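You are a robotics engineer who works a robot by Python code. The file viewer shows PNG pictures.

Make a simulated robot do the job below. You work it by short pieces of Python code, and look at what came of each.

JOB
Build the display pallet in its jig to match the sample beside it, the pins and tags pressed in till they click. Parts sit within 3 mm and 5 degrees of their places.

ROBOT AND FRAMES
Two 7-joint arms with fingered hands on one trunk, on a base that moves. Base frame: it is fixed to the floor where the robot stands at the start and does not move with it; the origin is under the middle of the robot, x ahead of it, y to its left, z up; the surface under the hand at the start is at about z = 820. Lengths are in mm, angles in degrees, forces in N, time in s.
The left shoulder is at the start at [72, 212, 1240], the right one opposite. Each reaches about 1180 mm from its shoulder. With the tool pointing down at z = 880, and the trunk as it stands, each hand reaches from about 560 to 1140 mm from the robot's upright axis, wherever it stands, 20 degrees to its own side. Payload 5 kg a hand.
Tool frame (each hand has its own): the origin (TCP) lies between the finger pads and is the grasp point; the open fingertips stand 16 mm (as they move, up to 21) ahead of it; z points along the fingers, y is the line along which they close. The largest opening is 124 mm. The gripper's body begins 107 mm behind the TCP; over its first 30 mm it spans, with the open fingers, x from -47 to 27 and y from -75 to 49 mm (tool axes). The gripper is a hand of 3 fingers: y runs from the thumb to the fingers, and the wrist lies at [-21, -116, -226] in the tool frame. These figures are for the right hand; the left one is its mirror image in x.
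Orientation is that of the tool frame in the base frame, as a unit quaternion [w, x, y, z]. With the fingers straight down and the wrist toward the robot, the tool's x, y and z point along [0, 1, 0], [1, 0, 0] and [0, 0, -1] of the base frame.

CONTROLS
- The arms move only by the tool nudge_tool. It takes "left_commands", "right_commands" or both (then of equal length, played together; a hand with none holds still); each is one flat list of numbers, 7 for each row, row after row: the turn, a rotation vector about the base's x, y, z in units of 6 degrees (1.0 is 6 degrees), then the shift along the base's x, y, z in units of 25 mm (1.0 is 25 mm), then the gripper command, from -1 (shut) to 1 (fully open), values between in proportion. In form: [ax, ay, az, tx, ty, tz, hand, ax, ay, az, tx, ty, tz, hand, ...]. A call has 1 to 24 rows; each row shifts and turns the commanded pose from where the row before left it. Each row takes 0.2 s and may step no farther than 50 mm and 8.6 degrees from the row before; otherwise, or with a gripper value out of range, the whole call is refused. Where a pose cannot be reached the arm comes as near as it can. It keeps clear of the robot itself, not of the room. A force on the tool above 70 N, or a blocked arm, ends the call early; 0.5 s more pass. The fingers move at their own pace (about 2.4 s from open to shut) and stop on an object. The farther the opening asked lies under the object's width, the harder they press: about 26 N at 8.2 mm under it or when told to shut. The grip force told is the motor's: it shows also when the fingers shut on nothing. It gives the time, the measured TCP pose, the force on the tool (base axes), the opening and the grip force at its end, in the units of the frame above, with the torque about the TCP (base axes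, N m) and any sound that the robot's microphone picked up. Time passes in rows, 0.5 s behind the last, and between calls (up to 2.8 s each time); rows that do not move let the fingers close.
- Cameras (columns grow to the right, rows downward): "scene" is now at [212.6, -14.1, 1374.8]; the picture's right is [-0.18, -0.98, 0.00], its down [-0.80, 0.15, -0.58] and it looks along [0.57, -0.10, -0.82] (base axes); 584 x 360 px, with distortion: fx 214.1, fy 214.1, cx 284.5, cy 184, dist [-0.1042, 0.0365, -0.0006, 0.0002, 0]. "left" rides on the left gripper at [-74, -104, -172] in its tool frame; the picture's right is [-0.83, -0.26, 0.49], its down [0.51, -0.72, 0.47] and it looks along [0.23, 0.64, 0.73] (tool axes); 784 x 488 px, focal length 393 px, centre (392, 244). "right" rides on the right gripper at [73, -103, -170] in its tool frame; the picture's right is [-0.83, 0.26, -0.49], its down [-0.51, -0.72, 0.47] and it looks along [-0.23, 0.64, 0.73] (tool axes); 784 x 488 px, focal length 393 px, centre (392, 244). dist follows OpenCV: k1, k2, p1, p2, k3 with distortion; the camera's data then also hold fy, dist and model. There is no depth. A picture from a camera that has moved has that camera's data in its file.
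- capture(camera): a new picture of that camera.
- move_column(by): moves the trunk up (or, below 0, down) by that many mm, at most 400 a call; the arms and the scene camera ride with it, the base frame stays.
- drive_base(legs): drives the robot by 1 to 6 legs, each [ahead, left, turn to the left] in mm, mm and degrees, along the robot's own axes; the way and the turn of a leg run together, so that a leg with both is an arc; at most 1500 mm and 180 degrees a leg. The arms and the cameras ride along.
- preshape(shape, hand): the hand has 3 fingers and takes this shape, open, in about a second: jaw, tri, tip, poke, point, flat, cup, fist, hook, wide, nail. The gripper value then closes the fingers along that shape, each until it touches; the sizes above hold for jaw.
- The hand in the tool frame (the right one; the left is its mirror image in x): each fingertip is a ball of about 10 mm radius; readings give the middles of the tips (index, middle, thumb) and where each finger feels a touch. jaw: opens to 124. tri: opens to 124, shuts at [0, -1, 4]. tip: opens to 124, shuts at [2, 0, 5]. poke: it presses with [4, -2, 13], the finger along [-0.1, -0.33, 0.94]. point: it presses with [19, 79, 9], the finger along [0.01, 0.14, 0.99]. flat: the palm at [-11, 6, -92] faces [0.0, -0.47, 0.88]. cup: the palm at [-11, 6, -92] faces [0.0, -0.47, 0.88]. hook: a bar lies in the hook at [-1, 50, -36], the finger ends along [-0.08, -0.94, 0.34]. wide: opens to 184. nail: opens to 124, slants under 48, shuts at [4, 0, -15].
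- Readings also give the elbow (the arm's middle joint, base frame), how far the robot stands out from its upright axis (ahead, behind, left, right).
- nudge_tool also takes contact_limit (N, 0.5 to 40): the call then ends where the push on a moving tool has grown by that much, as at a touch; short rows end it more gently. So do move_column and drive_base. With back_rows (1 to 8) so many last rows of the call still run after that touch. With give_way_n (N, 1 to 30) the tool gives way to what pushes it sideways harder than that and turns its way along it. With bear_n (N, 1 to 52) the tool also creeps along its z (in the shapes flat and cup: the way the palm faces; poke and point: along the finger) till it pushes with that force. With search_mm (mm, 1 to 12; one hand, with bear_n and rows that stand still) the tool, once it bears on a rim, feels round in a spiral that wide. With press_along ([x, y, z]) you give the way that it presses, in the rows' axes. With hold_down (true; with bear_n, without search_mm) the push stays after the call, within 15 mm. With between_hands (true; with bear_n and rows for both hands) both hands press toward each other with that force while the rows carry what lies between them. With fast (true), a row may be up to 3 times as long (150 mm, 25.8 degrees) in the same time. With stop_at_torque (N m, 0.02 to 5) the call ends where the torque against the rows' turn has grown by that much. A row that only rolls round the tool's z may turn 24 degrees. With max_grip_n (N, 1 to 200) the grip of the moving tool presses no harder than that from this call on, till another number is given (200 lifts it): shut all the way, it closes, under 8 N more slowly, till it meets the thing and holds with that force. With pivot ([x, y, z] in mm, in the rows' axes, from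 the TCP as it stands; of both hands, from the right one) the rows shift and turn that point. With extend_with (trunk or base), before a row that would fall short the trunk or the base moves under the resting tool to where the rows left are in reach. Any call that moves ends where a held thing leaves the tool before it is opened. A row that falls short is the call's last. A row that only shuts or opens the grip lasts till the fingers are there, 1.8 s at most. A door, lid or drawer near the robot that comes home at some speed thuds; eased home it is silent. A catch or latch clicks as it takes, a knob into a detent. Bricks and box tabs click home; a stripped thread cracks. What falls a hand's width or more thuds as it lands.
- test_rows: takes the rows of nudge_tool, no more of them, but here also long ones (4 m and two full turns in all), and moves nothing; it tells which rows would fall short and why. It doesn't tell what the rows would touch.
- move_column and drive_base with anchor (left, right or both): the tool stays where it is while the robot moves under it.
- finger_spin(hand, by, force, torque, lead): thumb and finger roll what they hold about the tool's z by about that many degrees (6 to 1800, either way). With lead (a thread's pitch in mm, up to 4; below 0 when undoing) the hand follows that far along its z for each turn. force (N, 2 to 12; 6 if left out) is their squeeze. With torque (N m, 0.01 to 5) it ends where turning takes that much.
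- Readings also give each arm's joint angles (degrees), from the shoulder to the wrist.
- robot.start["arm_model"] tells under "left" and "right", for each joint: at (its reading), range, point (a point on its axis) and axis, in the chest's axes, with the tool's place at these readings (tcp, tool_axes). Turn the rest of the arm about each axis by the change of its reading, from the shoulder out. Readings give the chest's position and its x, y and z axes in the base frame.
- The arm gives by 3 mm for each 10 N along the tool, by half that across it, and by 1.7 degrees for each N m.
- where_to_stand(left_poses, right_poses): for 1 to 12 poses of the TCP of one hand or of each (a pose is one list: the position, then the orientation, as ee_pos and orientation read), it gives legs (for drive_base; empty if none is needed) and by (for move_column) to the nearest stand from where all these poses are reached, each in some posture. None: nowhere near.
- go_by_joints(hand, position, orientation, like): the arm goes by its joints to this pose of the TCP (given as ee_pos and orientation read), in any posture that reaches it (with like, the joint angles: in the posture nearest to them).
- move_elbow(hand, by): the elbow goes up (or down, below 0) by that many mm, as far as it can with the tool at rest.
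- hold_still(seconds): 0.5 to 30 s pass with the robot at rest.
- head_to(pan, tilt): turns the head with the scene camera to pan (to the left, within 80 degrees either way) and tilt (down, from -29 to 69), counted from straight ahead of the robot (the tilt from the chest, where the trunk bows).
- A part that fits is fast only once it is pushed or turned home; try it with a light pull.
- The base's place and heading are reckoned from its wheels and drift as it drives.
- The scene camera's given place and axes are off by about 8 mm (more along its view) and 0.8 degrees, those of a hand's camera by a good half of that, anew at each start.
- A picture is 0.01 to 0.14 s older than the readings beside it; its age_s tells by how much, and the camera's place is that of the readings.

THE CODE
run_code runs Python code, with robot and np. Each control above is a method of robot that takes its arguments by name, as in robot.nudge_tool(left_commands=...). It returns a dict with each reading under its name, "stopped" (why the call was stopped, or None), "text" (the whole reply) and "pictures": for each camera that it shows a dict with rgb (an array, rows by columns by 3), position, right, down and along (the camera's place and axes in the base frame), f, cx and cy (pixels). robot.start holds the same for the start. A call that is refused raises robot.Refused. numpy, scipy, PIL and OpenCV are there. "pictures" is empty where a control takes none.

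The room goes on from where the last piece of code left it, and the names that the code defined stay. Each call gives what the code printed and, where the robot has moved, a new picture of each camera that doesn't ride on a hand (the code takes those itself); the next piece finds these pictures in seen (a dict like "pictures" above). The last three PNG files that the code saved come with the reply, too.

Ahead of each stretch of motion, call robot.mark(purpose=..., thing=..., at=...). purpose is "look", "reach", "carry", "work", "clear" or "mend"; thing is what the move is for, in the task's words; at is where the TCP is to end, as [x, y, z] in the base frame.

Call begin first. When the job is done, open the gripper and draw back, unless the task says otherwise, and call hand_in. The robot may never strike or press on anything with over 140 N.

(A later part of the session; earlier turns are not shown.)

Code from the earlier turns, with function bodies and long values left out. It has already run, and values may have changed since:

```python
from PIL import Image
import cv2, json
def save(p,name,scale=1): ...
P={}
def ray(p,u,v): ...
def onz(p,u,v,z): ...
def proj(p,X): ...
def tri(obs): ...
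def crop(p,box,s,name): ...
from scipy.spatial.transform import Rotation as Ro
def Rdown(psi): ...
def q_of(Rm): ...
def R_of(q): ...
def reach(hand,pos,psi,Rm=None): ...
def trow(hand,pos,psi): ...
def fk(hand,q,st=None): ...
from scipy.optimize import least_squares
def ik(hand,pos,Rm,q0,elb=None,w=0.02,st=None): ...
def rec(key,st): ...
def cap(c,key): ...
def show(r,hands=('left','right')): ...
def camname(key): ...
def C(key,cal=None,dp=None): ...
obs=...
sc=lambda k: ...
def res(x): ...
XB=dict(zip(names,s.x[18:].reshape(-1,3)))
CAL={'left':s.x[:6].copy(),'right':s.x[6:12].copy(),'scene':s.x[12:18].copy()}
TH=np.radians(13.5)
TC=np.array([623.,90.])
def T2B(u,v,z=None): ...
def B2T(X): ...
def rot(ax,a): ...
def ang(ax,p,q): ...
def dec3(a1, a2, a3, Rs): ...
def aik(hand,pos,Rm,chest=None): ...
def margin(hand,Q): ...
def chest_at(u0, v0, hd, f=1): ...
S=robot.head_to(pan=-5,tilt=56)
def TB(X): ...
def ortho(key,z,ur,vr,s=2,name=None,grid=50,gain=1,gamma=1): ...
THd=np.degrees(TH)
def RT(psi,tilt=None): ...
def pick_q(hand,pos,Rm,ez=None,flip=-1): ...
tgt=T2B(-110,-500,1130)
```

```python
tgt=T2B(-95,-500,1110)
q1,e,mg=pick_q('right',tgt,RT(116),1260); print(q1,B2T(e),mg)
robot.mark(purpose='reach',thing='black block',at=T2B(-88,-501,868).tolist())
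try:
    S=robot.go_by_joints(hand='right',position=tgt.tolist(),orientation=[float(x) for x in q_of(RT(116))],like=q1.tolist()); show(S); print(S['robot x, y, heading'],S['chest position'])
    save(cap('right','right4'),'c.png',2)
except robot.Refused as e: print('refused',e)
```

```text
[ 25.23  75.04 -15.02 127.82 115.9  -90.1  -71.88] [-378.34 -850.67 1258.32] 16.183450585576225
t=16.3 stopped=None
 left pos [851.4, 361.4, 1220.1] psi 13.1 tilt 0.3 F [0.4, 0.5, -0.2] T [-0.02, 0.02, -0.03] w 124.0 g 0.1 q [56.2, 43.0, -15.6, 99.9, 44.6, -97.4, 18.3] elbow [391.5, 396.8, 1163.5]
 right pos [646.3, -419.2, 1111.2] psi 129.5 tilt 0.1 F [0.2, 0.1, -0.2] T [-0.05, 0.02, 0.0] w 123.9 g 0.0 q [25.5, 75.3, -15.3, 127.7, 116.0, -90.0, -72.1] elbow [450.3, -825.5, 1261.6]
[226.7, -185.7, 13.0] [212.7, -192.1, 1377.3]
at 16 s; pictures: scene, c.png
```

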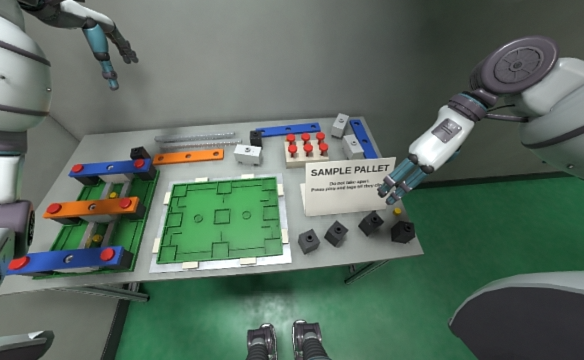

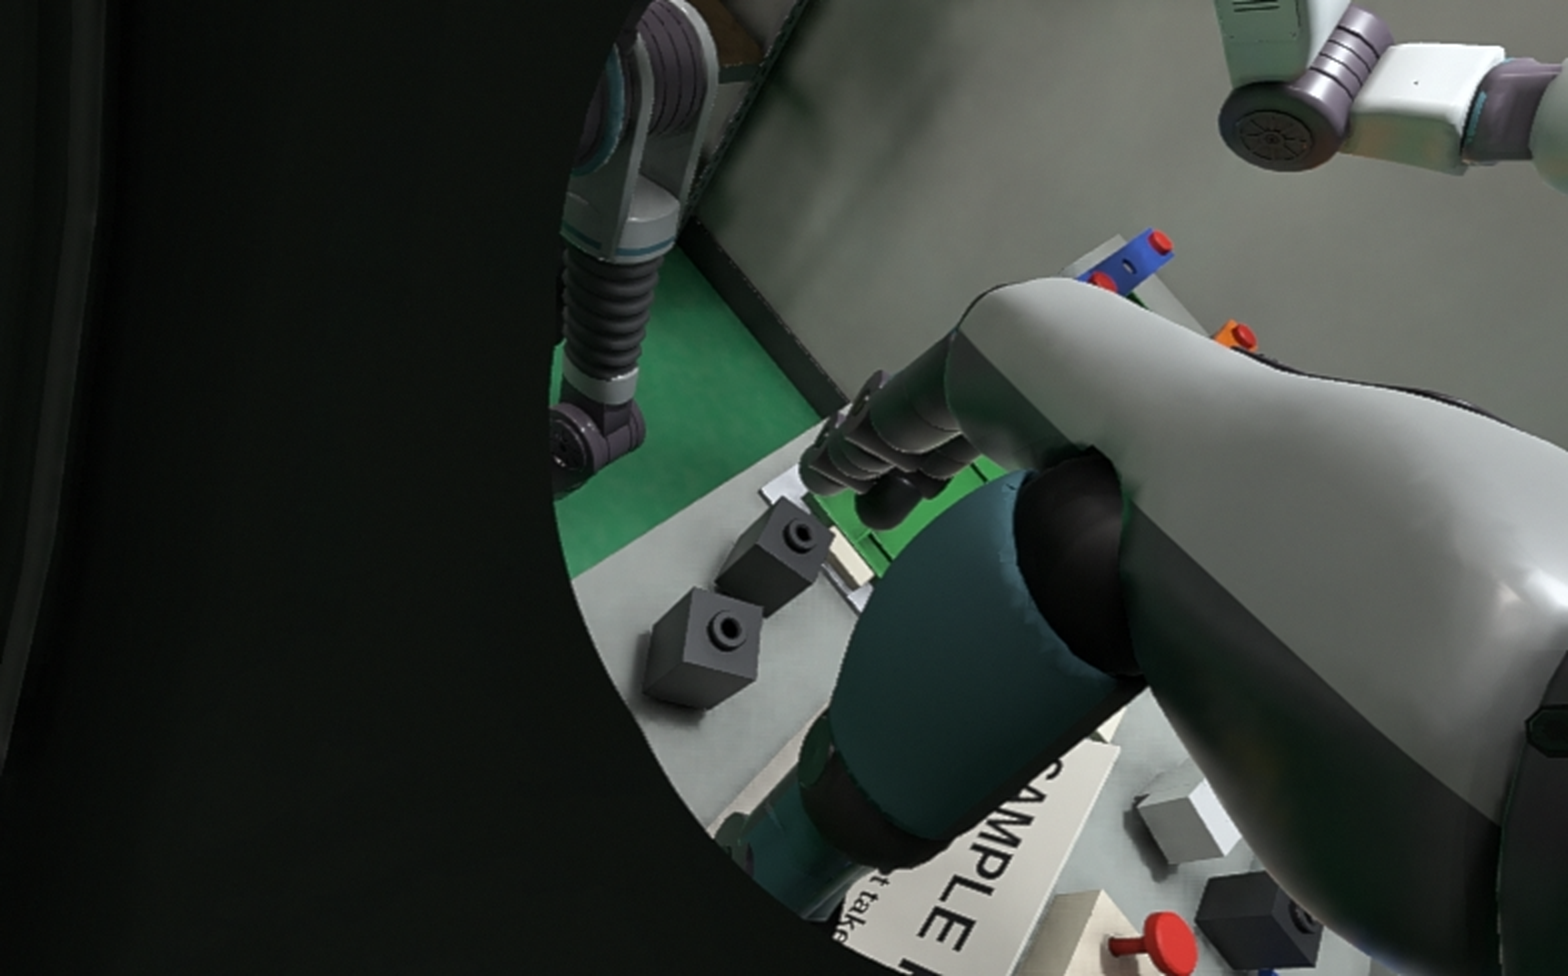

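```python
def pose(hand,st=None):
    st=S if st is None else st
    return np.array(st[hand+'_ee_pos'],float),R_of(st[hand+'_orientation'])
def tpose(hand,st=None):
    p,Rm=pose(hand,st); return np.r_[B2T(p),np.degrees(np.arctan2(Rm[1,1],Rm[0,1]))-THd]
G={'left':1.,'right':1.}
gw=lambda w: float(np.clip(w/62.-1,-1,1))
def plan(hand,wps,vmax=40,amax=7.5,rad=35,ease=True,n=None):
    # wps: (u,v,z,psi or R (base) or None, width or None)
    p0,R0=pose(hand); Ps=[p0];Rs=[R0];Gs=[G[hand]]
    for w in wps:
        Ps.append(T2B(*w[:3])); r=w[3] if len(w)>3 else None
        Rs.append(Rs[-1] if r is None else r if isinstance(r,np.ndarray) else RT(r)); Gs.append(Gs[-1] if len(w)<5 or w[4] is None else gw(w[4]))
    # 7-vector path with accumulated rotation vectors
    V=[np.r_[0,0,0,Ps[0],Gs[0]]]
    for i in range(1,len(Ps)): V.append(np.r_[V[-1][:3]+Ro.from_matrix(Rs[i]@Rs[i-1].T).as_rotvec(degrees=True),Ps[i],Gs[i]])
    V=np.array(V); L=lambda a,b:max(np.linalg.norm((b-a)[3:6])/vmax,np.linalg.norm((b-a)[:3])/amax,1e-6)
    pts=[V[0]];Rl=[Rs[0]]
    def Rat(i,f): return Ro.from_rotvec(Ro.from_matrix(Rs[i+1]@Rs[i].T).as_rotvec()*f).as_matrix()@Rs[i]
    def Rs_(s):
        i=min(int(s),len(V)-2); return Rat(i,s-i)
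    samples=[(V[0],0.)]
    for i in range(1,len(V)-1):
        la=np.linalg.norm((V[i]-V[i-1])[3:6])+1e-6;lb=np.linalg.norm((V[i+1]-V[i])[3:6])+1e-6
        fa=min(.45,rad/la);fb=min(.45,rad/lb); a=V[i]+(V[i-1]-V[i])*fa;b=V[i]+(V[i+1]-V[i])*fb
        for t in np.linspace(0,1,9): samples.append(((1-t)**2*a+2*t*(1-t)*V[i]+t*t*b,(1-t)**2*(i-fa)+2*t*(1-t)*i+t*t*(i+fb)))
    samples.append((V[-1],len(V)-1.))
    A=np.array([s[0] for s in samples]);sp=np.array([s[1] for s in samples]); cum=np.r_[0,np.cumsum([L(A[i],A[i+1]) for i in range(len(A)-1)])]
    tot=cum[-1]
    def prof(m):
        w=np.ones(m)
        if ease and m>=3:
            w[0]=.55;w[-1]=.35
            if m>=5: w[-2]=.7
        return w
    m=1 if n is None else n
    while prof(m).sum()<tot: m+=1
    w=prof(m); cs=np.cumsum(w)/w.sum()*tot; rows=[];pp=Ps[0];RR=Rs[0]
    for c in cs:
        x=np.array([np.interp(c,cum,A[:,j]) for j in range(7)]); Rn=Rs_(np.interp(c,cum,sp))
        rows.append(np.r_[Ro.from_matrix(Rn@RR.T).as_rotvec(degrees=True)/6,(x[3:6]-pp)/25,np.clip(x[6],-1,1)]); pp=x[3:6];RR=Rn
    return np.array(rows)
def brief(hand,r=None):
    r=S if r is None else r
    tp=tpose(hand,r); Rm=pose(hand,r)[1]; F=np.array(r[hand+'_wrist_force']); Ft=np.r_[np.cos(TH)*F[0]+np.sin(TH)*F[1],-np.sin(TH)*F[0]+np.cos(TH)*F[1],F[2]]
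    s='t=%.1f %s uvz,psi %s tilt %.1f F %s T %s w %.1f g %.1f q %s elb %s stop=%s'%(r['time'],hand,tp.round(1),np.degrees(np.arccos(min(1,-Rm[2,2]))),Ft.round(1),r[hand+'_torque'],r[hand+'_gripper_width'],r[hand+'_gripper_force'],np.round(r[hand+'_joint angles']).astype(int),B2T(r[hand+'_elbow']).round().astype(int),r['stopped'])
    known={'stopped','text','time','pictures','trunk travel left (down, up)','robot x, y, heading','stands out','chest position','chest axes','head pan, tilt'}
    for k in r:
        if k in known or any(k==h+'_'+n for h in('left','right') for n in['ee_pos','orientation','wrist_force','torque','gripper_width','gripper_force','shape','fingertips','joint angles','elbow']): continue
        s+='\n    %s: %s'%(k,r[k])
    print(s)
def run(hand,rows,test=True,**kw):
    global S
    rows=np.array(rows,float)
    for i in range(0,len(rows),24):
        ch=rows[i:i+24]; a={hand+'_commands':[float(x) for x in ch.ravel()]}
        if test:
            t=robot.test_rows(**a)
            if 'every row is in reach' not in t['text']: raise RuntimeError(t['text'])
        S=robot.nudge_tool(**a,**kw); G[hand]=float(ch[-1][6])
        if S['stopped']: break
    brief(hand); return S
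def go(hand,wps,vmax=40,amax=7.5,rad=35,n=None,test=True,ease=True,**kw):
    return run(hand,plan(hand,wps,vmax,amax,rad,ease,n),test,**kw)
def grip(hand,w,**kw):
    return run(hand,[[0,0,0,0,0,0,gw(w)]],False,**kw)
def mark(purpose,thing,uvz): robot.mark(purpose=purpose,thing=thing,at=[round(float(x),1) for x in T2B(*uvz[:3])])
go('right',[(-88,-501,945,116,80)])
print(S['right_fingertips'])
save(cap('right','right5'),'c.png',2)
```

```text
t=18.0 right uvz,psi [ -86.5 -499.9  944.6  116. ] tilt 0.3 F [ 0.6 -0.1  0.2] T [-0.01, 0.02, -0.02] w 78.4 g 0.0 q [ 16  68 -23 120 101 -83 -82] elb [-393 -829 1192] stop=None
    right joints allow a turn about the tool's z of: [50.0, -130.0]
[[8.0, 47.1, 5.2], [-14.7, 49.3, 4.6], [-0.1, -50.0, 3.0]]
at 18 s; pictures: scene, c.png
```

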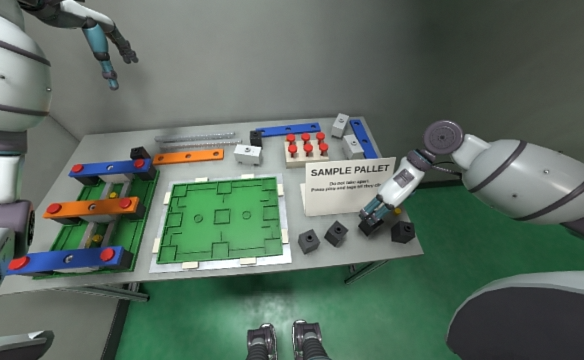

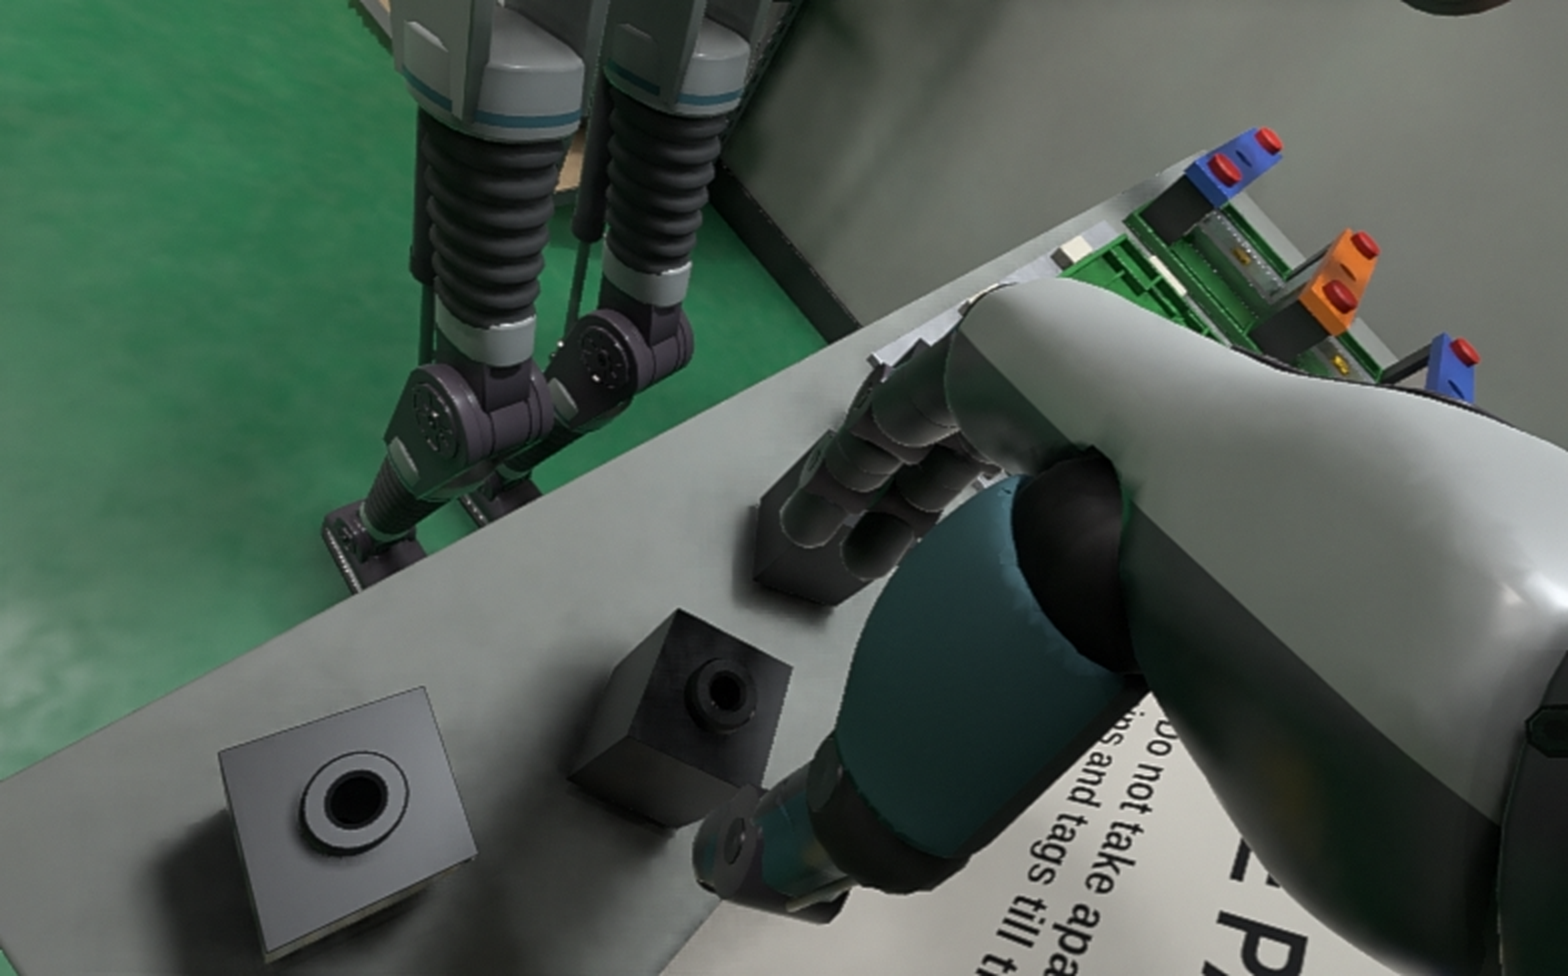

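```python
from scipy.ndimage import map_coordinates, gaussian_filter1d
D=dict(a=48.,h=64.,rb=10.5,hb=8.,rh=6.,wl=100.,bl=300.,bw=50.,bt=10.,br=12.,bs=120.,rl=370.,rw=18.,tr=12.,th=18.,pr=17.5)
def rect_edges(lu,lv,h,step=4,vert=True,bottom=False):
    c=np.array([[lu/2,lv/2],[lu/2,-lv/2],[-lu/2,-lv/2],[-lu/2,lv/2]]); N=np.array([[1,0,0],[0,-1,0],[-1,0,0],[0,1,0.]]); E=[]
    for i in range(4):
        A=np.r_[c[i],0];B=np.r_[c[(i+1)%4],0]; E.append(('l',A,B,np.array([0,0,1.]),N[i]))
        if vert: E.append(('l',A,A-[0,0,h],N[i],N[i-1]))
        if bottom: E.append(('l',A-[0,0,h],B-[0,0,h],N[i],N[i]))
    return E
def circ(u,v,z,r): return [('c',np.array([u,v,z]),r)]
def edges(kind,D):
    if kind=='k': return rect_edges(D['a'],D['a'],D['h'])+circ(0,0,D['hb'],D['rh'])+circ(0,0,D['hb'],D['rb'])
    if kind=='w': return rect_edges(D['wl'],D['a'],40)+circ(0,0,D['hb'],D['rh'])+circ(0,0,D['hb'],D['rb'])
    if kind=='b': return rect_edges(D['bl'],D['bw'],D['bt'],vert=False)+sum([circ(k*D['bs'],0,0,D['br']) for k in(-1,0,1)],[])
    if kind=='r': return rect_edges(D['rl'],D['rw'],D['rw'],vert=False)
    if kind=='t': return circ(0,0,0,D['tr'])
    if kind=='p': return circ(0,0,0,D['pr'])
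    return EXTRA[kind](D)
EXTRA={}
def boxes(kind,D):
    return {'k':[(D['a'],D['a'],0,D['h']),(17,17,-D['hb'],0)],'w':[(D['wl'],D['a'],0,D['h']),(17,17,-D['hb'],0)],'b':[(D['bl'],D['bw'],0,D['bt'])],'r':[(D['rl'],D['rw'],0,D['rw'])],'t':[(20,20,0,D['th'])],'p':[(32,32,0,8)]}.get(kind,[])
def Robj(o): return Ro.from_euler('z',o[3],degrees=True).as_matrix() if o[4]==0 and o[5]==0 else Ro.from_rotvec(np.radians([o[4],o[5],0])).as_matrix()@Ro.from_euler('z',o[3],degrees=True).as_matrix()
def epts(E,idx,t):
    X=np.zeros((len(t),3))
    for i in np.unique(idx):
        e=E[i];m=idx==i;tt=t[m][:,None]
        X[m]=e[1]+(e[2]-e[1])*tt if e[0]=='l' else e[1]+e[2]*np.c_[np.cos(2*np.pi*tt),np.sin(2*np.pi*tt),0*tt]
    return X
O={};K={}
def add(n,kind,u,v,z,yaw=0): O[n]=np.array([u,v,z,yaw,0,0.]);K[n]=kind
SHIFT=np.zeros(4); OLD={'scene0','scene1','scene2','left0','left2','right0','right2'}
def CT(key,cal=None,shift=None,dp=None):
    # camera in table axes
    p=C(key,cal,dp); Rz=Ro.from_euler('z',-TH).as_matrix(); pos=B2T(p['position'])
    if key in OLD:
        sh=SHIFT if shift is None else shift; R2=Ro.from_euler('z',sh[3],degrees=True).as_matrix(); pos=R2@pos+sh[:3]; Rz=R2@Rz
    p['position']=pos
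    for k in('right','down','along'):p[k]=Rz@p[k]
    return p
HM=np.array([(1568,450),(1400,375),(1060,265),(970,285),(860,360),(785,460),(765,540),(830,600),(820,720),(690,810),(655,976),(1568,976)])/2
def handmask(key):
    m=np.zeros(P[key]['rgb'].shape[:2],np.uint8)
    if camname(key)!='scene':
        H=HM.copy()
        if camname(key)=='left':H[:,0]=784-H[:,0]
        cv2.fillPoly(m,[H.astype(np.int32)],1)
    for poly in XM.get(key,[]): cv2.fillPoly(m,[(np.array(poly)/2).astype(np.int32)],1)
    return m
XM={}
def match(key,n,rng=3.,thr=4.,occl=None,step=None,cam=None):
    p=CT(key) if cam is None else cam; E=edges(K[n],D); o=O[n]; Rm=Robj(o); c=p['position']; idx=[];t=[]
    ppm=p['f']/np.linalg.norm(o[:3]-c)
    for i,e in enumerate(E):
        if e[0]=='l':
            mid=Rm@((e[1]+e[2])/2)+o[:3]; w=(c-mid)/np.linalg.norm(c-mid); d1,d2=(Rm@e[3])@w,(Rm@e[4])@w
            if max(d1,d2)<0.03: continue
            Ln=np.linalg.norm(e[2]-e[1]); m=int(np.clip(Ln*ppm/4,2,40)); mg=min(.3,max(2.5/ppm,1.5)/Ln); tt=np.linspace(mg,1-mg,m)
        else: m=int(np.clip(6.28*e[2]*ppm/3,8,40)); tt=np.arange(m)/m
        idx+=[i]*m;t+=list(tt)
    idx=np.array(idx);t=np.array(t); X=epts(E,idx,t)@Rm.T+o[:3]; X2=epts(E,idx,t+1e-3)@Rm.T+o[:3]
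    ok=(X-c)@p['along']>0.45*np.linalg.norm(X-c,axis=1)
    for m_ in (O if occl is None else occl):
        for bi,(lu,lv,d0,d1) in enumerate(boxes(K[m_],D)):
            if m_==n and bi==0: continue
            R2=Robj(O[m_]); a=(X-O[m_][:3])@R2; b=(c-O[m_][:3])@R2; d=b-a; ex=0 if m_==n else 1.5
            lo=np.array([-lu/2-ex,-lv/2-ex,-d1]);hi=np.array([lu/2+ex,lv/2+ex,-d0-.2])
            with np.errstate(all='ignore'): t1=(lo-a)/d;t2=(hi-a)/d
            tn=np.minimum(t1,t2).max(1);tf=np.maximum(t1,t2).min(1); ok&=~((tf>tn)&(tn>0.004)&(tn<1))
    uv=proj(p,X); T=proj(p,X2)-uv; T/=np.linalg.norm(T,axis=1)[:,None]+1e-12; Nn=np.c_[-T[:,1],T[:,0]]; H,Wd=p['rgb'].shape[:2]
    ok&=(uv[:,0]>5)&(uv[:,0]<Wd-5)&(uv[:,1]>5)&(uv[:,1]<H-5); hm=handmask(key); ok[ok]=hm[uv[ok,1].astype(int),uv[ok,0].astype(int)]==0
    idx,t,uv,T,Nn=idx[ok],t[ok],uv[ok],T[ok],Nn[ok]
    if not len(t): return None
    s=np.arange(-rng-1.5,rng+1.51,.25); pts=uv[:,None,None]+s[None,:,None,None]*Nn[:,None,None]+np.array([-1.2,0,1.2])[None,None,:,None]*T[:,None,None]-.5
    im=p['rgb'].astype(np.float32); prof=np.stack([map_coordinates(im[...,ch],[pts[...,1],pts[...,0]],order=1,mode='nearest').mean(2) for ch in range(3)],-1)
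    g=np.linalg.norm(gaussian_filter1d(prof,2.2,axis=1,order=1),axis=2)*4
    pk=np.zeros_like(g,bool);pk[:,1:-1]=(g[:,1:-1]>=g[:,:-2])&(g[:,1:-1]>g[:,2:]); sc_=np.where(pk&(np.abs(s)<=rng),np.sqrt(g)*np.exp(-.5*(s/(rng*.8))**2),0); j=sc_.argmax(1); r_=np.arange(len(j)); good=(sc_[r_,j]>0)&(g[r_,j]>thr); j=np.clip(j,1,len(s)-2)
    den=g[r_,j-1]-2*g[r_,j]+g[r_,j+1]; off=s[j]+.25*np.where(den<0,.5*(g[r_,j-1]-g[r_,j+1])/np.minimum(den,-1e-9),0)
    if good.sum()<3: return None
    return dict(key=key,n=n,kind=K[n],idx=idx[good],t=t[good],uv=(uv+Nn*off[:,None])[good],N=Nn[good])
def eres(m,cam,o,D_,E=None):
    X=epts(edges(m['kind'],D_) if E is None else E,m['idx'],m['t'])@Robj(o).T+o[:3]; return np.sum((proj(cam,X)-m['uv'])*m['N'],1)
def fit(n,keys,free=(0,1,3),rngs=(8,5,3,2),prior=None,occl=None,quiet=False):
    keys=[keys] if isinstance(keys,str) else keys; cams={k:CT(k) for k in keys}; free=list(free); o0=O[n].copy(); E=edges(K[n],D)
    for rg in rngs:
        ms=[m for m in(match(k,n,rg,occl=occl,cam=cams[k]) for k in keys) if m]
        if not ms: print(n,'no match'); return None
        def f(x):
            o=O[n].copy();o[free]=x; return np.concatenate([eres(m,cams[m['key']],o,D,E) for m in ms]+[(x-o0[free])*(0.02 if prior is None else np.array(prior))])
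        s=least_squares(f,O[n][free],loss='cauchy',f_scale=max(.4,rg/5)); O[n][free]=s.x
    if not quiet: print(n,keys,O[n].round(2),'d',(O[n]-o0)[free].round(2),'n',len(s.fun),'mad %.2f'%np.median(np.abs(s.fun)))
    return O[n].copy()
def overlay(key,ns,name,box=None,s=2,gamma=1,pad=25,ms=None):
    p=CT(key); L=[]
    for n in ns:
        E=edges(K[n],D)
        for i,e in enumerate(E):
            if e[0]=='l':
                mid=Robj(O[n])@((e[1]+e[2])/2)+O[n][:3]; w=p['position']-mid
                if max((Robj(O[n])@e[3])@w,(Robj(O[n])@e[4])@w)<0: continue
            m=16 if e[0]=='c' else int(np.clip(np.linalg.norm(e[2]-e[1])/5,3,60)); t=np.linspace(0,1,m); X=epts(E,np.full(m,i),t)@Robj(O[n]).T+O[n][:3]; X=X[(X-p['position'])@p['along']>.45*np.linalg.norm(X-p['position'],axis=1)]; L.append(proj(p,X))
    L=np.vstack(L); H,Wd=p['rgb'].shape[:2]
    if box is None: box=(int(max(0,L[:,0].min()-pad)),int(max(0,L[:,1].min()-pad)),int(min(Wd,L[:,0].max()+pad)),int(min(H,L[:,1].max()+pad)))
    im=(255*(p['rgb'][box[1]:box[3],box[0]:box[2]]/255.)**gamma).astype(np.uint8); im=cv2.resize(im,None,fx=s,fy=s,interpolation=cv2.INTER_CUBIC)
    for u,v in (L-box[:2])*s-.5:
        if abs(u)<1e4 and abs(v)<1e4: cv2.circle(im,(int(round(u*16)),int(round(v*16))),18,(255,0,255),-1,cv2.LINE_AA,4)
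    if name: Image.fromarray(im).save(name)
    return im
for n,kd,u,v,z,yw in[('k1','k',339,-130,885,0),('k2','k',300,364,885,30),('k3','k',-127,-282,885,19),('k4','k',-109,-375,885,40),('k5','k',-88,-501,885,26),('k6','k',-130,-602,885,-18),('w1','w',252,-97,885,75),('w2','w',394,-509,885,-31),('w3','w',259,-531,885,5),('or','b',296,166,831,90),('b1','b',421,-280,831,93),('b2','b',320,-617,831,5),('rA','r',356,120,839,90),('rB','r',405,160,839,90),('t1','t',352,-272,839,0),('t2','t',-40,-625,839,0)]: add(n,kd,u,v,z,yw)
for i in range(6): add('p%d'%(i+1),'p',*B2T(XB['p%d'%(i+1)]))
XM['right4']=[[(0,0),(660,0),(590,150),(560,450),(590,640),(720,830),(1000,976),(0,976)]]
overlay('right5',['k4','k5','k6'],'a.png',s=3,gamma=.6); overlay('right4',['k3','k4','k1','w1'],'b.png',s=3,gamma=.6); overlay('left3',['rA','rB','or','b1'],'c.png',s=3,box=(400,170,784,488));
```

```text
at 18 s; pictures: a.png, b.png, c.png
```

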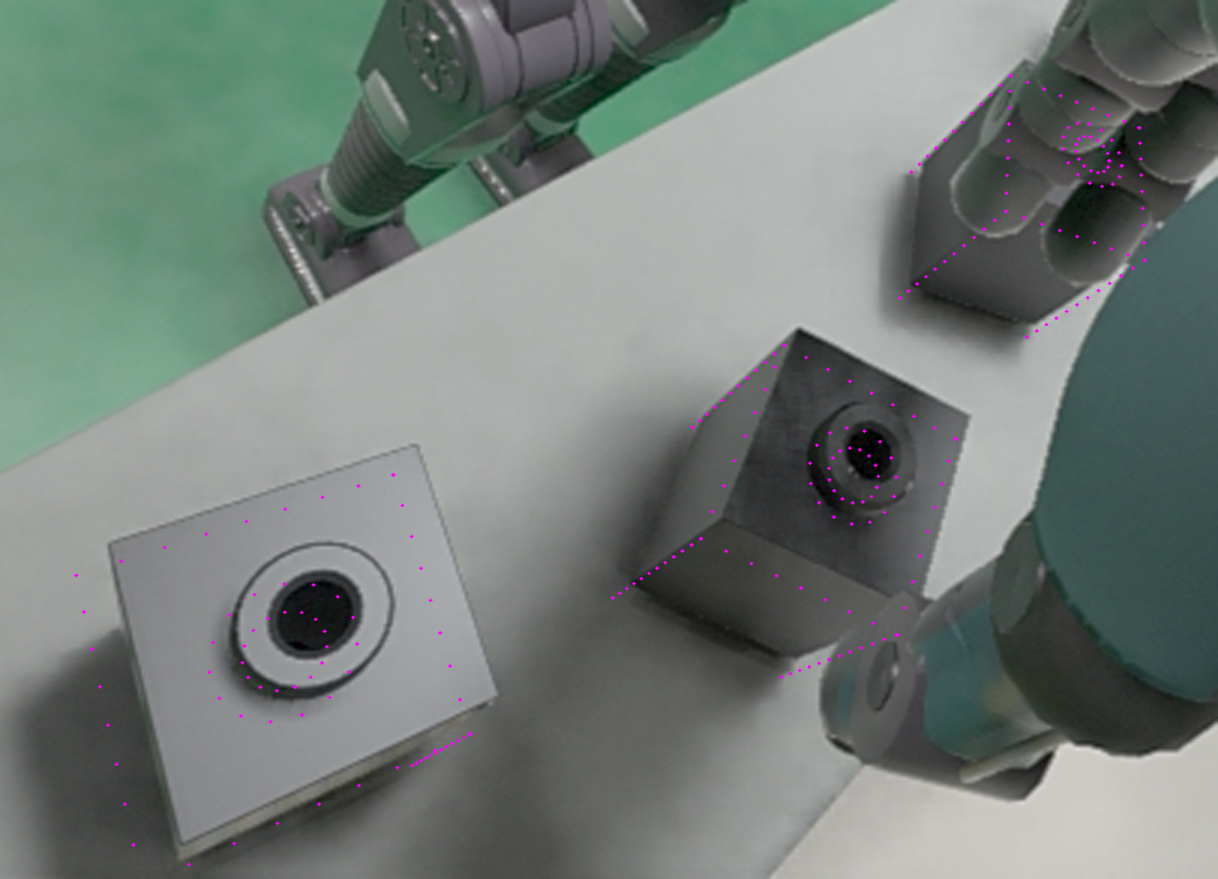

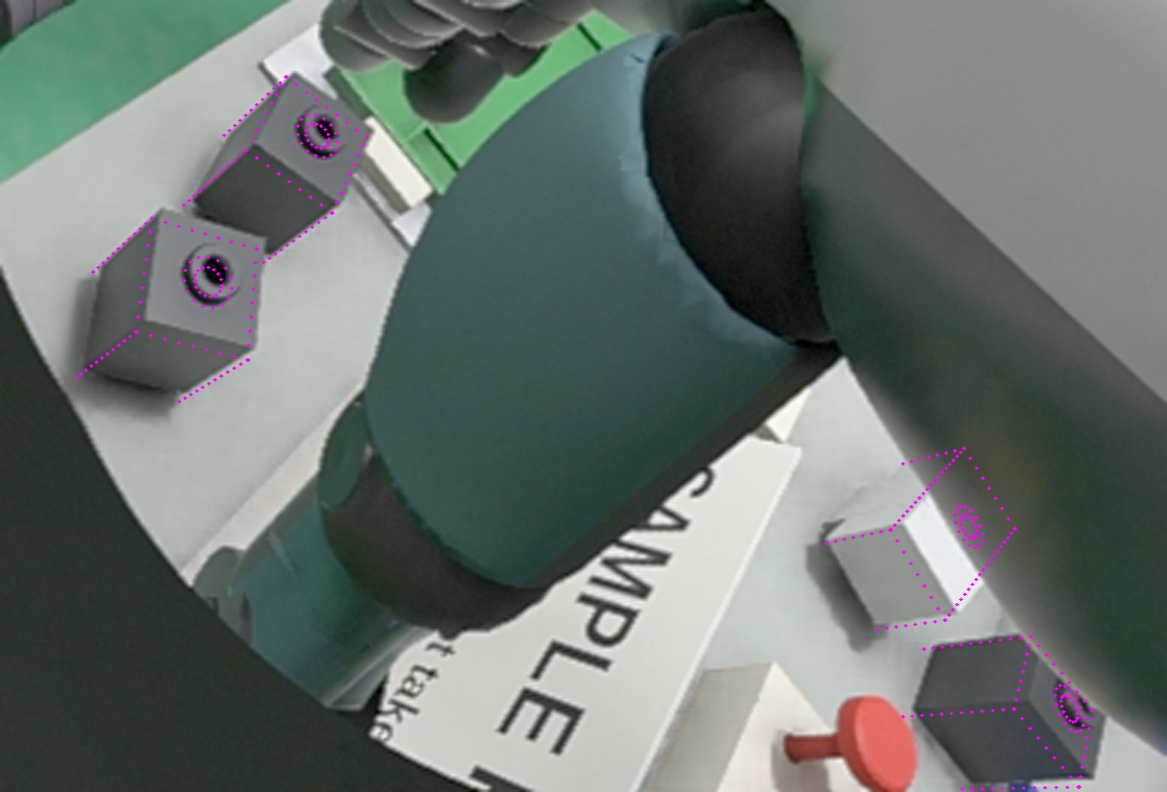

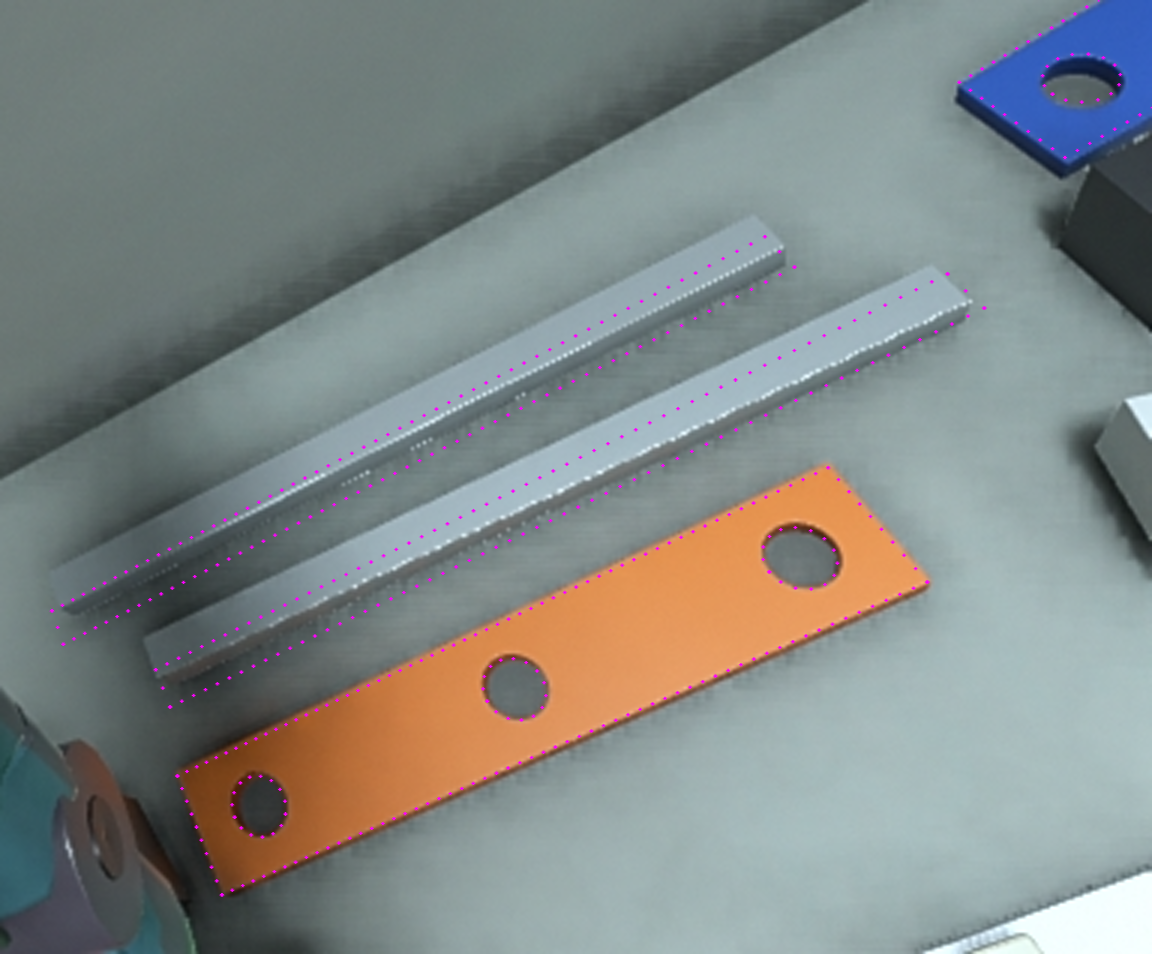

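```python
def addobs(key,d):
    for n,uv in d.items(): obs.setdefault(n,{})[key]=uv
addobs('right5',dict(k6=(356,799),k5=(725,692),spin3=(1226,168),spin2=(1342,295),sl3=(1269,139),sl2=(1366,243),sl1=(1466,349),jigNR=(868,358)))
addobs('right4',dict(k3=(802,533),k4=(730,628),signTL=(1120,745),jigNR=(759,491),p1=(1175,943),sl3=(1161,243),sl2=(1243,335)))
addobs('right3',dict(b1L=(313,434),b1M=(477,512),b1R=(625,584),k1boss=(183,441),tag1=(419,581),p4=(368,630),p5=(470,680),p6=(566,727),p1=(296,731),p2=(409,783),p3=(516,831),w2boss=(775,661),jigFR=(143,824),b1FL=(293,388),rackNL=(215,778),w1FR=(118,573)))
addobs('left3',dict(oR=(1334,710),oM=(1144,797),oL=(973,876),oFR=(1353,649),oNR=(1419,727),b1L=(1521,395),b1FL=(1438,400)))
addobs('scene3',dict(w1boss=(743,448),k1boss=(767,401),oR=(648,461),oM=(565,467),oL=(482,474),jigFR=(846,520),jigNL=(446,819),jigNR=(875,789),trayFL=(515,548),trayFR=(828,532),b1M=(864,385),b1R=(940,379),p1=(877,444),p2=(924,442),p3=(970,440),p4=(872,411),p5=(917,409),p6=(962,407),spin=(417,488),spin2=(375,608),spin3=(321,763),signTL=(916,488),signTR=(1187,471),signBL=(918,649),ringR=(739,645),ringL=(594,655),w2boss=(1023,359),w3boss=(1061,427),k2=(410,456),k3=(929,712),k4=(1015,688),k5=(1124,656),k6=(1224,683),tag2=(1193,632),sl1=(230,503),sl2=(160,625),sl3=(55,789)))
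addobs('scene2',dict(sl1=(153,638),sl2=(122,766),sl3=(70,947)))
def pointBA(sp=.5,sr=.05,verbose=True):
    global SHIFT
    names=[n for n in obs if len(obs[n])>1]; keys=sorted({k for n in names for k in obs[n]})
    cams={k:CT(k) for k in keys}
    X0=np.array([tri([(cams[k],u/sc(k),v/sc(k)) for k,(u,v) in obs[n].items()])[0] for n in names])
    by={k:([i for i,n in enumerate(names) if k in obs[n]],np.array([obs[n][k] for n in names if k in obs[n]])/sc(k)) for k in keys}; nk=len(keys)
    def res(x):
        cal={'left':x[:6],'right':x[6:12],'scene':x[12:18]}; dp=x[22:22+6*nk].reshape(-1,6); X=x[22+6*nk:].reshape(-1,3); e=[]
        for j,k in enumerate(keys): e.append(((proj(CT(k,cal[camname(k)],x[18:22],dp[j]),X[by[k][0]])-by[k][1])/.4).ravel())
        return np.concatenate(e+[x[:22]/np.array([3,3,3,.3,.3,.3]*2+[5,5,8,.5,.5,.5]+[8,8,1,.5]),(dp/np.array([sp]*3+[sr]*3)).ravel()])
    s=least_squares(res,np.r_[CAL['left'],CAL['right'],CAL['scene'],SHIFT,np.zeros(6*nk),X0.ravel()],loss='soft_l1',f_scale=2)
    cov=np.linalg.inv(s.jac.T@s.jac); sd=np.sqrt(np.diag(cov))
    print(s.x[:18].reshape(3,6),'shift',s.x[18:22],'cost',s.cost); print('sd',sd[:18].reshape(3,6)); i=0
    for j,k in enumerate(keys):
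        m=2*len(by[k][0]); print(k,'rms %.2f'%(np.std(s.fun[i:i+m])*.4),s.x[22+6*j:28+6*j]); i+=m
    CAL.update(left=s.x[:6].copy(),right=s.x[6:12].copy(),scene=s.x[12:18].copy()); SHIFT=s.x[18:22].copy()
    return dict(zip(names,s.x[22+6*nk:].reshape(-1,3)))
XT=pointBA()
print({n:XT[n].round(1).tolist() for n in XT})
```

```text
[[  1.86   0.18   1.75  -0.05  -0.18   0.39]
 [ -1.41  -1.77 -12.4    0.2   -0.11   0.08]
 [ -6.36   4.    12.97  -0.22   0.53   0.05]] shift [-0.29 -0.76 -0.31 -0.2 ] cost 167.36134165610378
sd [[1.95 1.73 2.2  0.14 0.16 0.12]
 [1.39 1.34 1.98 0.09 0.08 0.09]
 [0.96 1.94 2.12 0.09 0.07 0.09]]
left0 rms 0.33 [-0.32  0.16  0.23 -0.   -0.04  0.01]
left2 rms 0.32 [ 0.29  0.13  0.14 -0.03  0.    0.03]
left3 rms 0.27 [ 0.08 -0.29 -0.34  0.03  0.03 -0.03]
right0 rms 0.35 [-0.02 -0.24 -0.13  0.02 -0.01 -0.02]
right2 rms 0.31 [ 0.58  0.29 -0.05  0.    0.04 -0.01]
right3 rms 0.26 [-0.58 -0.13  0.1  -0.01 -0.03  0.01]
right4 rms 0.30 [ 0.17  0.17 -0.12  0.02  0.03 -0.02]
right5 rms 0.17 [-0.19 -0.13  0.06 -0.04 -0.03  0.05]
scene0 rms 0.32 [-0.14  0.09  0.1  -0.01  0.01  0.02]
scene1 rms 0.41 [-0.05 -0.11 -0.16  0.01  0.01  0.02]
scene2 rms 0.36 [ 0.03  0.05  0.1   0.   -0.01 -0.02]
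scene3 rms 0.33 [ 0.11  0.02  0.01  0.01 -0.01 -0.02]
{'w1boss': [250.4, -97.6, 893.9], 'k1boss': [335.7, -130.3, 895.2], 'oR': [296.1, 44.5, 831.9], 'oM': [296.3, 164.3, 831.9], 'oL': [296.1, 284.4, 831.9], 'oFR': [321.2, 14.0, 831.0], 'oNR': [271.2, 14.2, 829.3], 'jigFL': [174.4, 222.5, 824.5], 'jigFR': [170.7, -225.8, 825.7], 'trayFL': [147.0, 198.4, 843.9], 'trayFR': [145.0, -201.1, 840.8], 'jigNL': [-176.8, 222.9, 828.2], 'jigNR': [-176.8, -224.4, 822.1], 'w1FL': [287.0, -56.1, 885.8], 'w1NL': [241.8, -43.4, 885.8], 'w1FR': [260.0, -151.8, 886.0], 'w1NR': [215.2, -139.0, 884.5], 'b1M': [418.0, -277.5, 832.3], 'b1R': [424.1, -397.6, 831.4], 'b1L': [411.6, -158.0, 832.7], 'b1FL': [436.1, -127.6, 830.0], 'tag1': [351.0, -271.0, 835.5], 'tag2': [-43.4, -623.5, 834.7], 'p1': [221.3, -270.7, 910.6], 'p2': [219.8, -330.7, 910.9], 'p3': [219.4, -390.9, 910.6], 'p4': [280.6, -271.2, 910.6], 'p5': [280.2, -331.2, 910.4], 'p6': [279.7, -391.4, 910.1], 'spin': [203.7, 307.7, 915.2], 'spin2': [34.1, 308.6, 914.2], 'spin3': [-135.8, 309.5, 914.6], 'signTL': [74.6, -290.4, 997.4], 'signBL': [-25.0, -290.8, 825.5], 'signTR': [74.4, -590.7, 996.1], 'rackNL': [196.0, -247.1, 863.8], 'rackFL': [309.0, -248.3, 858.3], 'ringR': [-2.0, -84.4, 831.8], 'ringL': [-1.4, 85.1, 831.8], 'w2boss': [390.9, -510.2, 894.2], 'w3boss': [252.8, -529.3, 890.1], 'k2': [301.0, 363.1, 881.1], 'k3': [-127.8, -281.1, 894.5], 'k4': [-110.5, -373.2, 894.8], 'k5': [-88.4, -498.5, 894.4], 'k6': [-130.7, -597.4, 892.3], 'sl3': [-135.1, 549.6, 913.3], 'sl2': [33.9, 548.5, 914.0], 'sl1': [202.7, 546.2, 916.2]}
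at 18 s; pictures: none, as the robot has not moved
```

```python
for n,m in dict(k1='k1boss',k2='k2',k3='k3',k4='k4',k5='k5',k6='k6',w1='w1boss',w2='w2boss',w3='w3boss',b1='b1M',t1='tag1',t2='tag2',p1='p1',p2='p2',p3='p3',p4='p4',p5='p5',p6='p6').items(): O[n][:2]=XT[m][:2]
O['or'][:2]=XT['oM'][:2]
ZK={'k':886.,'w':886.,'b':832.,'r':838.,'t':835.5,'p':910.5}
for n in O:O[n][2]=ZK[K[n]]
D.update(a=47,h=60,hb=8.5,rh=5.5)
c=CT('left3')
for n,pts in dict(rB=[(1303,485),(1324,508),(834,719),(843,745)],rA=[(1423,517),(1447,542),(896,764),(905,791)]).items():
    X=np.array([onz(c,u/2,v/2,838) for u,v in pts]); print(n,X.round(1).tolist()); O[n][:2]=X.mean(0)[:2]; d=X[2:].mean(0)-X[:2].mean(0); O[n][3]=np.degrees(np.arctan2(d[1],d[0]))
USE={'k1':['left0','left2','right0','right2','right3','right4'],'k2':['left2'],'k3':['right4'],'k4':['right4','right5'],'k5':['right5'],'k6':['right5'],'w1':['left0','left2','right0','right2','right3'],'w2':['right0','right3'],'or':['left0','left2','left3','right0','right2'],'b1':['left2','left3','right0','right2','right3'],'t1':['left2','right3'],'t2':['right0','right2'],'rA':['left0','left2','left3','right2','right3'],'rB':['left0','left2','left3','right2','right3']}
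for i in range(6):USE['p%d'%(i+1)]=['right0','right2','right3']
for n in USE: fit(n,USE[n],free=(0,1) if K[n] in'tp' else (0,1,3),rngs=(4,3,2))
def edgeBA(USE,dims,zk,rng=2,sp=.4,sr=.04,camfree=True,wt=.25,zfree=()):
    global SHIFT,DP
    ms=[m for n in USE for m in(match(k,n,rng) for k in USE[n]) if m]; ns=list(USE)
    pn=[n for n in obs if len(obs[n])>1]; keys=sorted({m['key'] for m in ms}|{k for n in pn for k in obs[n]}); nk=len(keys)
    by={k:([i for i,n in enumerate(pn) if k in obs[n]],np.array([obs[n][k] for n in pn if k in obs[n]]).reshape(-1,2)/sc(k)) for k in keys}
    x0=np.r_[CAL['left'],CAL['right'],CAL['scene'],SHIFT,np.zeros(6*nk),[D[d] for d in dims],[ZK[z] for z in zk],np.ravel([O[n][:4] for n in ns]),np.ravel([XT[n] for n in pn])]
    a=22+6*nk;b=a+len(dims);c=b+len(zk);d=c+4*len(ns)
    def un(x):
        D_=dict(D);D_.update(zip(dims,x[a:b]));Z=dict(ZK);Z.update(zip(zk,x[b:c]));O_={}
        for i,n in enumerate(ns):
            o=O[n].copy();o[:4]=x[c+4*i:c+4*i+4]
            if n not in zfree and K[n] in Z:o[2]=Z[K[n]]
            O_[n]=o
        return D_,Z,O_
    def res(x):
        cal={'left':x[:6],'right':x[6:12],'scene':x[12:18]};dp=x[22:a].reshape(-1,6);D_,Z,O_=un(x);X=x[d:].reshape(-1,3)
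        cams={k:CT(k,cal[camname(k)],x[18:22],dp[j]) for j,k in enumerate(keys)};Es={kd:edges(kd,D_) for kd in {m['kind'] for m in ms}}
        e=[eres(m,cams[m['key']],O_[m['n']],D_,Es[m['kind']])/.4*np.sqrt(wt) for m in ms]
        e+=[((proj(cams[k],X[by[k][0]])-by[k][1])/.5).ravel() for k in keys if len(by[k][0])]
        return np.concatenate(e+[x[:22]/np.array([3,3,6,.3,.3,.3]*2+[5,5,10,.5,.5,.5]+[8,8,1,.5]),(dp/np.array([sp]*3+[sr]*3)).ravel(),(x[a:d]-x0[a:d])*.05])
    from scipy.sparse import lil_matrix
    r0=res(x0); x=x0.copy()
    for it in range(3):
        r0=res(x); J=np.zeros((len(r0),len(x)))
        for j in range(len(x)):
            xx=x.copy();xx[j]+=1e-3;J[:,j]=(res(xx)-r0)/1e-3
        npri=22+6*nk+d-a; dx=np.zeros(len(x))
        for k in range(6):
            r=r0+J@dx; w=1/(1+(r/.7)**2); w[-npri:]=1; H=J.T@(J*w[:,None]); dx=-np.linalg.solve(H,J.T@(w*r0))
        x=x+dx
        if np.abs(dx).max()<1.5:break
    sd=np.sqrt(np.diag(np.linalg.inv(H)));D_,Z,O_=un(x);D.update(D_);ZK.update(Z);O.update(O_);XT.update(zip(pn,x[d:].reshape(-1,3)))
    CAL.update(left=x[:6].copy(),right=x[6:12].copy(),scene=x[12:18].copy());SHIFT=x[18:22].copy();DP=dict(zip(keys,x[22:a].reshape(-1,6)))
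    print('cal',x[:18].reshape(3,6),'\nsd',sd[:12],'shift',SHIFT);print({k:round(D[k],2) for k in dims},{k:round(ZK[k],2) for k in zk}); r=res(x)[:sum(len(m['t']) for m in ms)]*.4/np.sqrt(wt);print('mad',np.median(np.abs(r)).round(3),'max dp',np.abs(x[22:a].reshape(-1,6)).max(0))
import time;t0=time.time()
for it in range(2): edgeBA(USE,['a','rb','hb','rh','wl','bl','bw','br','bs','rl','rw','tr','pr'],list('kwbrtp'))
print(time.time()-t0)
for n in USE:print(n,O[n][:4].round(1),end='; ')
overlay('right5',['k4','k5','k6'],'a.png',s=3,gamma=.6); overlay('right3',['k1','b1','t1','p1','p6','w2','rA','rB'],'b.png',s=3,gamma=.8,box=(0,130,440,450));
```

```text
rB [[423.6, -27.5, 838.0], [403.2, -26.8, 838.0], [434.6, 338.8, 838.0], [412.7, 338.8, 838.0]]
rA [[369.8, -63.9, 838.0], [350.5, -62.8, 838.0], [381.6, 304.9, 838.0], [361.7, 305.9, 838.0]]
k1 ['left0', 'left2', 'right0', 'right2', 'right3', 'right4'] [ 335.96 -130.95  886.     -1.67    0.      0.  ] d [ 0.21 -0.61 -1.67] n 366 mad 0.51
k2 ['left2'] [303.34 362.98 886.    26.     0.     0.  ] d [ 2.39 -0.15 -4.  ] n 31 mad 0.60
k3 ['right4'] [-127.31 -281.04  886.     19.16    0.      0.  ] d [0.44 0.02 0.16] n 42 mad 0.06
k4 ['right4', 'right5'] [-110.21 -373.28  886.     39.01    0.      0.  ] d [ 0.29 -0.05 -0.99] n 108 mad 0.24
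k5 ['right5'] [ -88.05 -497.87  886.     27.45    0.      0.  ] d [0.37 0.63 1.45] n 150 mad 0.26
k6 ['right5'] [-129.92 -597.68  886.    -17.32    0.      0.  ] d [ 0.73 -0.27  0.68] n 180 mad 0.63
w1 ['left0', 'left2', 'right0', 'right2', 'right3'] [250.38 -98.05 886.    74.43   0.     0.  ] d [-0.01 -0.45 -0.57] n 370 mad 0.48
w2 ['right0', 'right3'] [ 390.38 -512.14  886.    -31.03    0.      0.  ] d [-0.57 -1.9  -0.03] n 108 mad 0.33
or ['left0', 'left2', 'left3', 'right0', 'right2'] [295.24 164.63 832.    89.97   0.     0.  ] d [-1.08  0.31 -0.03] n 521 mad 0.60
b1 ['left2', 'left3', 'right0', 'right2', 'right3'] [ 417.34 -278.01  832.     92.76    0.      0.  ] d [-0.69 -0.49 -0.24] n 511 mad 0.44
t1 ['left2', 'right3'] [ 351.56 -272.05  835.5     0.      0.      0.  ] d [ 0.6  -1.06] n 30 mad 0.31
t2 no match
rA ['left0', 'left2', 'left3', 'right2', 'right3'] [366.59 121.11 838.    88.41   0.     0.  ] d [0.66 0.06 0.19] n 315 mad 0.43
rB ['left0', 'left2', 'left3', 'right2', 'right3'] [418.19 155.83 838.    88.84   0.     0.  ] d [-0.33 -0.01  0.45] n 293 mad 0.84
p1 ['right0', 'right2', 'right3'] [ 221.62 -271.92  910.5     0.      0.      0.  ] d [ 0.37 -1.21] n 87 mad 0.34
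p2 ['right0', 'right2', 'right3'] [ 221.32 -332.2   910.5     0.      0.      0.  ] d [ 1.53 -1.47] n 87 mad 0.29
p3 ['right0', 'right2', 'right3'] [ 220.94 -391.91  910.5     0.      0.      0.  ] d [ 1.5  -1.03] n 75 mad 0.32
p4 ['right0', 'right2', 'right3'] [ 282.06 -272.37  910.5     0.      0.      0.  ] d [ 1.47 -1.13] n 82 mad 0.29
p5 ['right0', 'right2', 'right3'] [ 281.6  -332.53  910.5     0.      0.      0.  ] d [ 1.44 -1.37] n 81 mad 0.29
p6 ['right0', 'right2', 'right3'] [ 281.23 -393.01  910.5     0.      0.      0.  ] d [ 1.5 -1.6] n 79 mad 0.29
cal [[ -0.52   0.44   4.11  -0.22   0.12   0.27]
 [ -1.88  -2.49 -11.95   0.11  -0.1    0.  ]
 [ -5.68   4.65  13.52  -0.23   0.47  -0.01]] 
sd [1.56 1.48 2.22 0.09 0.1  0.09 1.32 1.23 1.92 0.08 0.07 0.08] shift [-0.87 -0.39  0.58 -0.26]
{'a': np.float64(47.71), 'rb': np.float64(10.82), 'hb': np.float64(7.67), 'rh': np.float64(5.42), 'wl': np.float64(99.81), 'bl': np.float64(300.44), 'bw': np.float64(52.1), 'br': np.float64(12.53), 'bs': np.float64(120.24), 'rl': np.float64(370.32), 'rw': np.float64(20.61), 'tr': np.float64(11.62), 'pr': np.float64(17.75)} {'k': np.float64(885.94), 'w': np.float64(886.47), 'b': np.float64(830.0), 'r': np.float64(835.46), 't': np.float64(835.42), 'p': np.float64(911.37)}
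mad 0.127 max dp [0.41 0.21 0.28 0.02 0.04 0.02]
cal [[ -0.17   0.29   3.43  -0.21   0.09   0.27]
 [ -1.77  -1.97 -12.11   0.17  -0.1    0.03]
 [ -5.52   4.53  13.32  -0.22   0.47  -0.  ]] 
sd [1.56 1.48 2.22 0.09 0.1  0.09 1.32 1.23 1.91 0.08 0.07 0.08] shift [-0.64 -0.51  0.66 -0.26]
{'a': np.float64(47.71), 'rb': np.float64(10.75), 'hb': np.float64(7.59), 'rh': np.float64(5.36), 'wl': np.float64(99.75), 'bl': np.float64(300.18), 'bw': np.float64(52.07), 'br': np.float64(12.53), 'bs': np.float64(120.14), 'rl': np.float64(370.08), 'rw': np.float64(20.79), 'tr': np.float64(11.6), 'pr': np.float64(17.8)} {'k': np.float64(886.79), 'w': np.float64(887.3), 'b': np.float64(830.97), 'r': np.float64(836.2), 't': np.float64(836.36), 'p': np.float64(912.26)}
mad 0.124 max dp [0.42 0.21 0.26 0.02 0.03 0.02]
30.23893451690674
k1 [ 335.5 -130.7  886.8   -1.3]; k2 [302.  363.5 886.8  26.3]; k3 [-126.8 -281.1  886.8   18.9]; k4 [-109.8 -373.2  886.8   39.2]; k5 [ -88.4 -498.1  886.8   27.2]; k6 [-130.7 -597.7  886.8  -17.2]; w1 [249.8 -97.6 887.3  74.4]; w2 [ 389.1 -511.3  887.3  -31. ]; or [295.3 164.8 831.   90. ]; b1 [ 417.5 -278.3  831.    92.9]; t1 [ 350.2 -271.5  836.4    0.2]; t2 [ -43.4 -623.5  836.4    0. ]; rA [365.5 120.8 836.2  88.6]; rB [418.7 155.8 836.2  88.9]; p1 [ 220.4 -271.7  912.3   -3.5]; p2 [ 219.9 -331.7  912.3   -0.6]; p3 [ 219.6 -391.7  912.3   -3.4]; p4 [ 280.6 -272.2  912.3    1.9]; p5 [ 280.2 -332.1  912.3    1.5]; p6 [ 279.8 -392.2  912.3   -0.3];
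at 18 s; pictures: a.png, b.png
```

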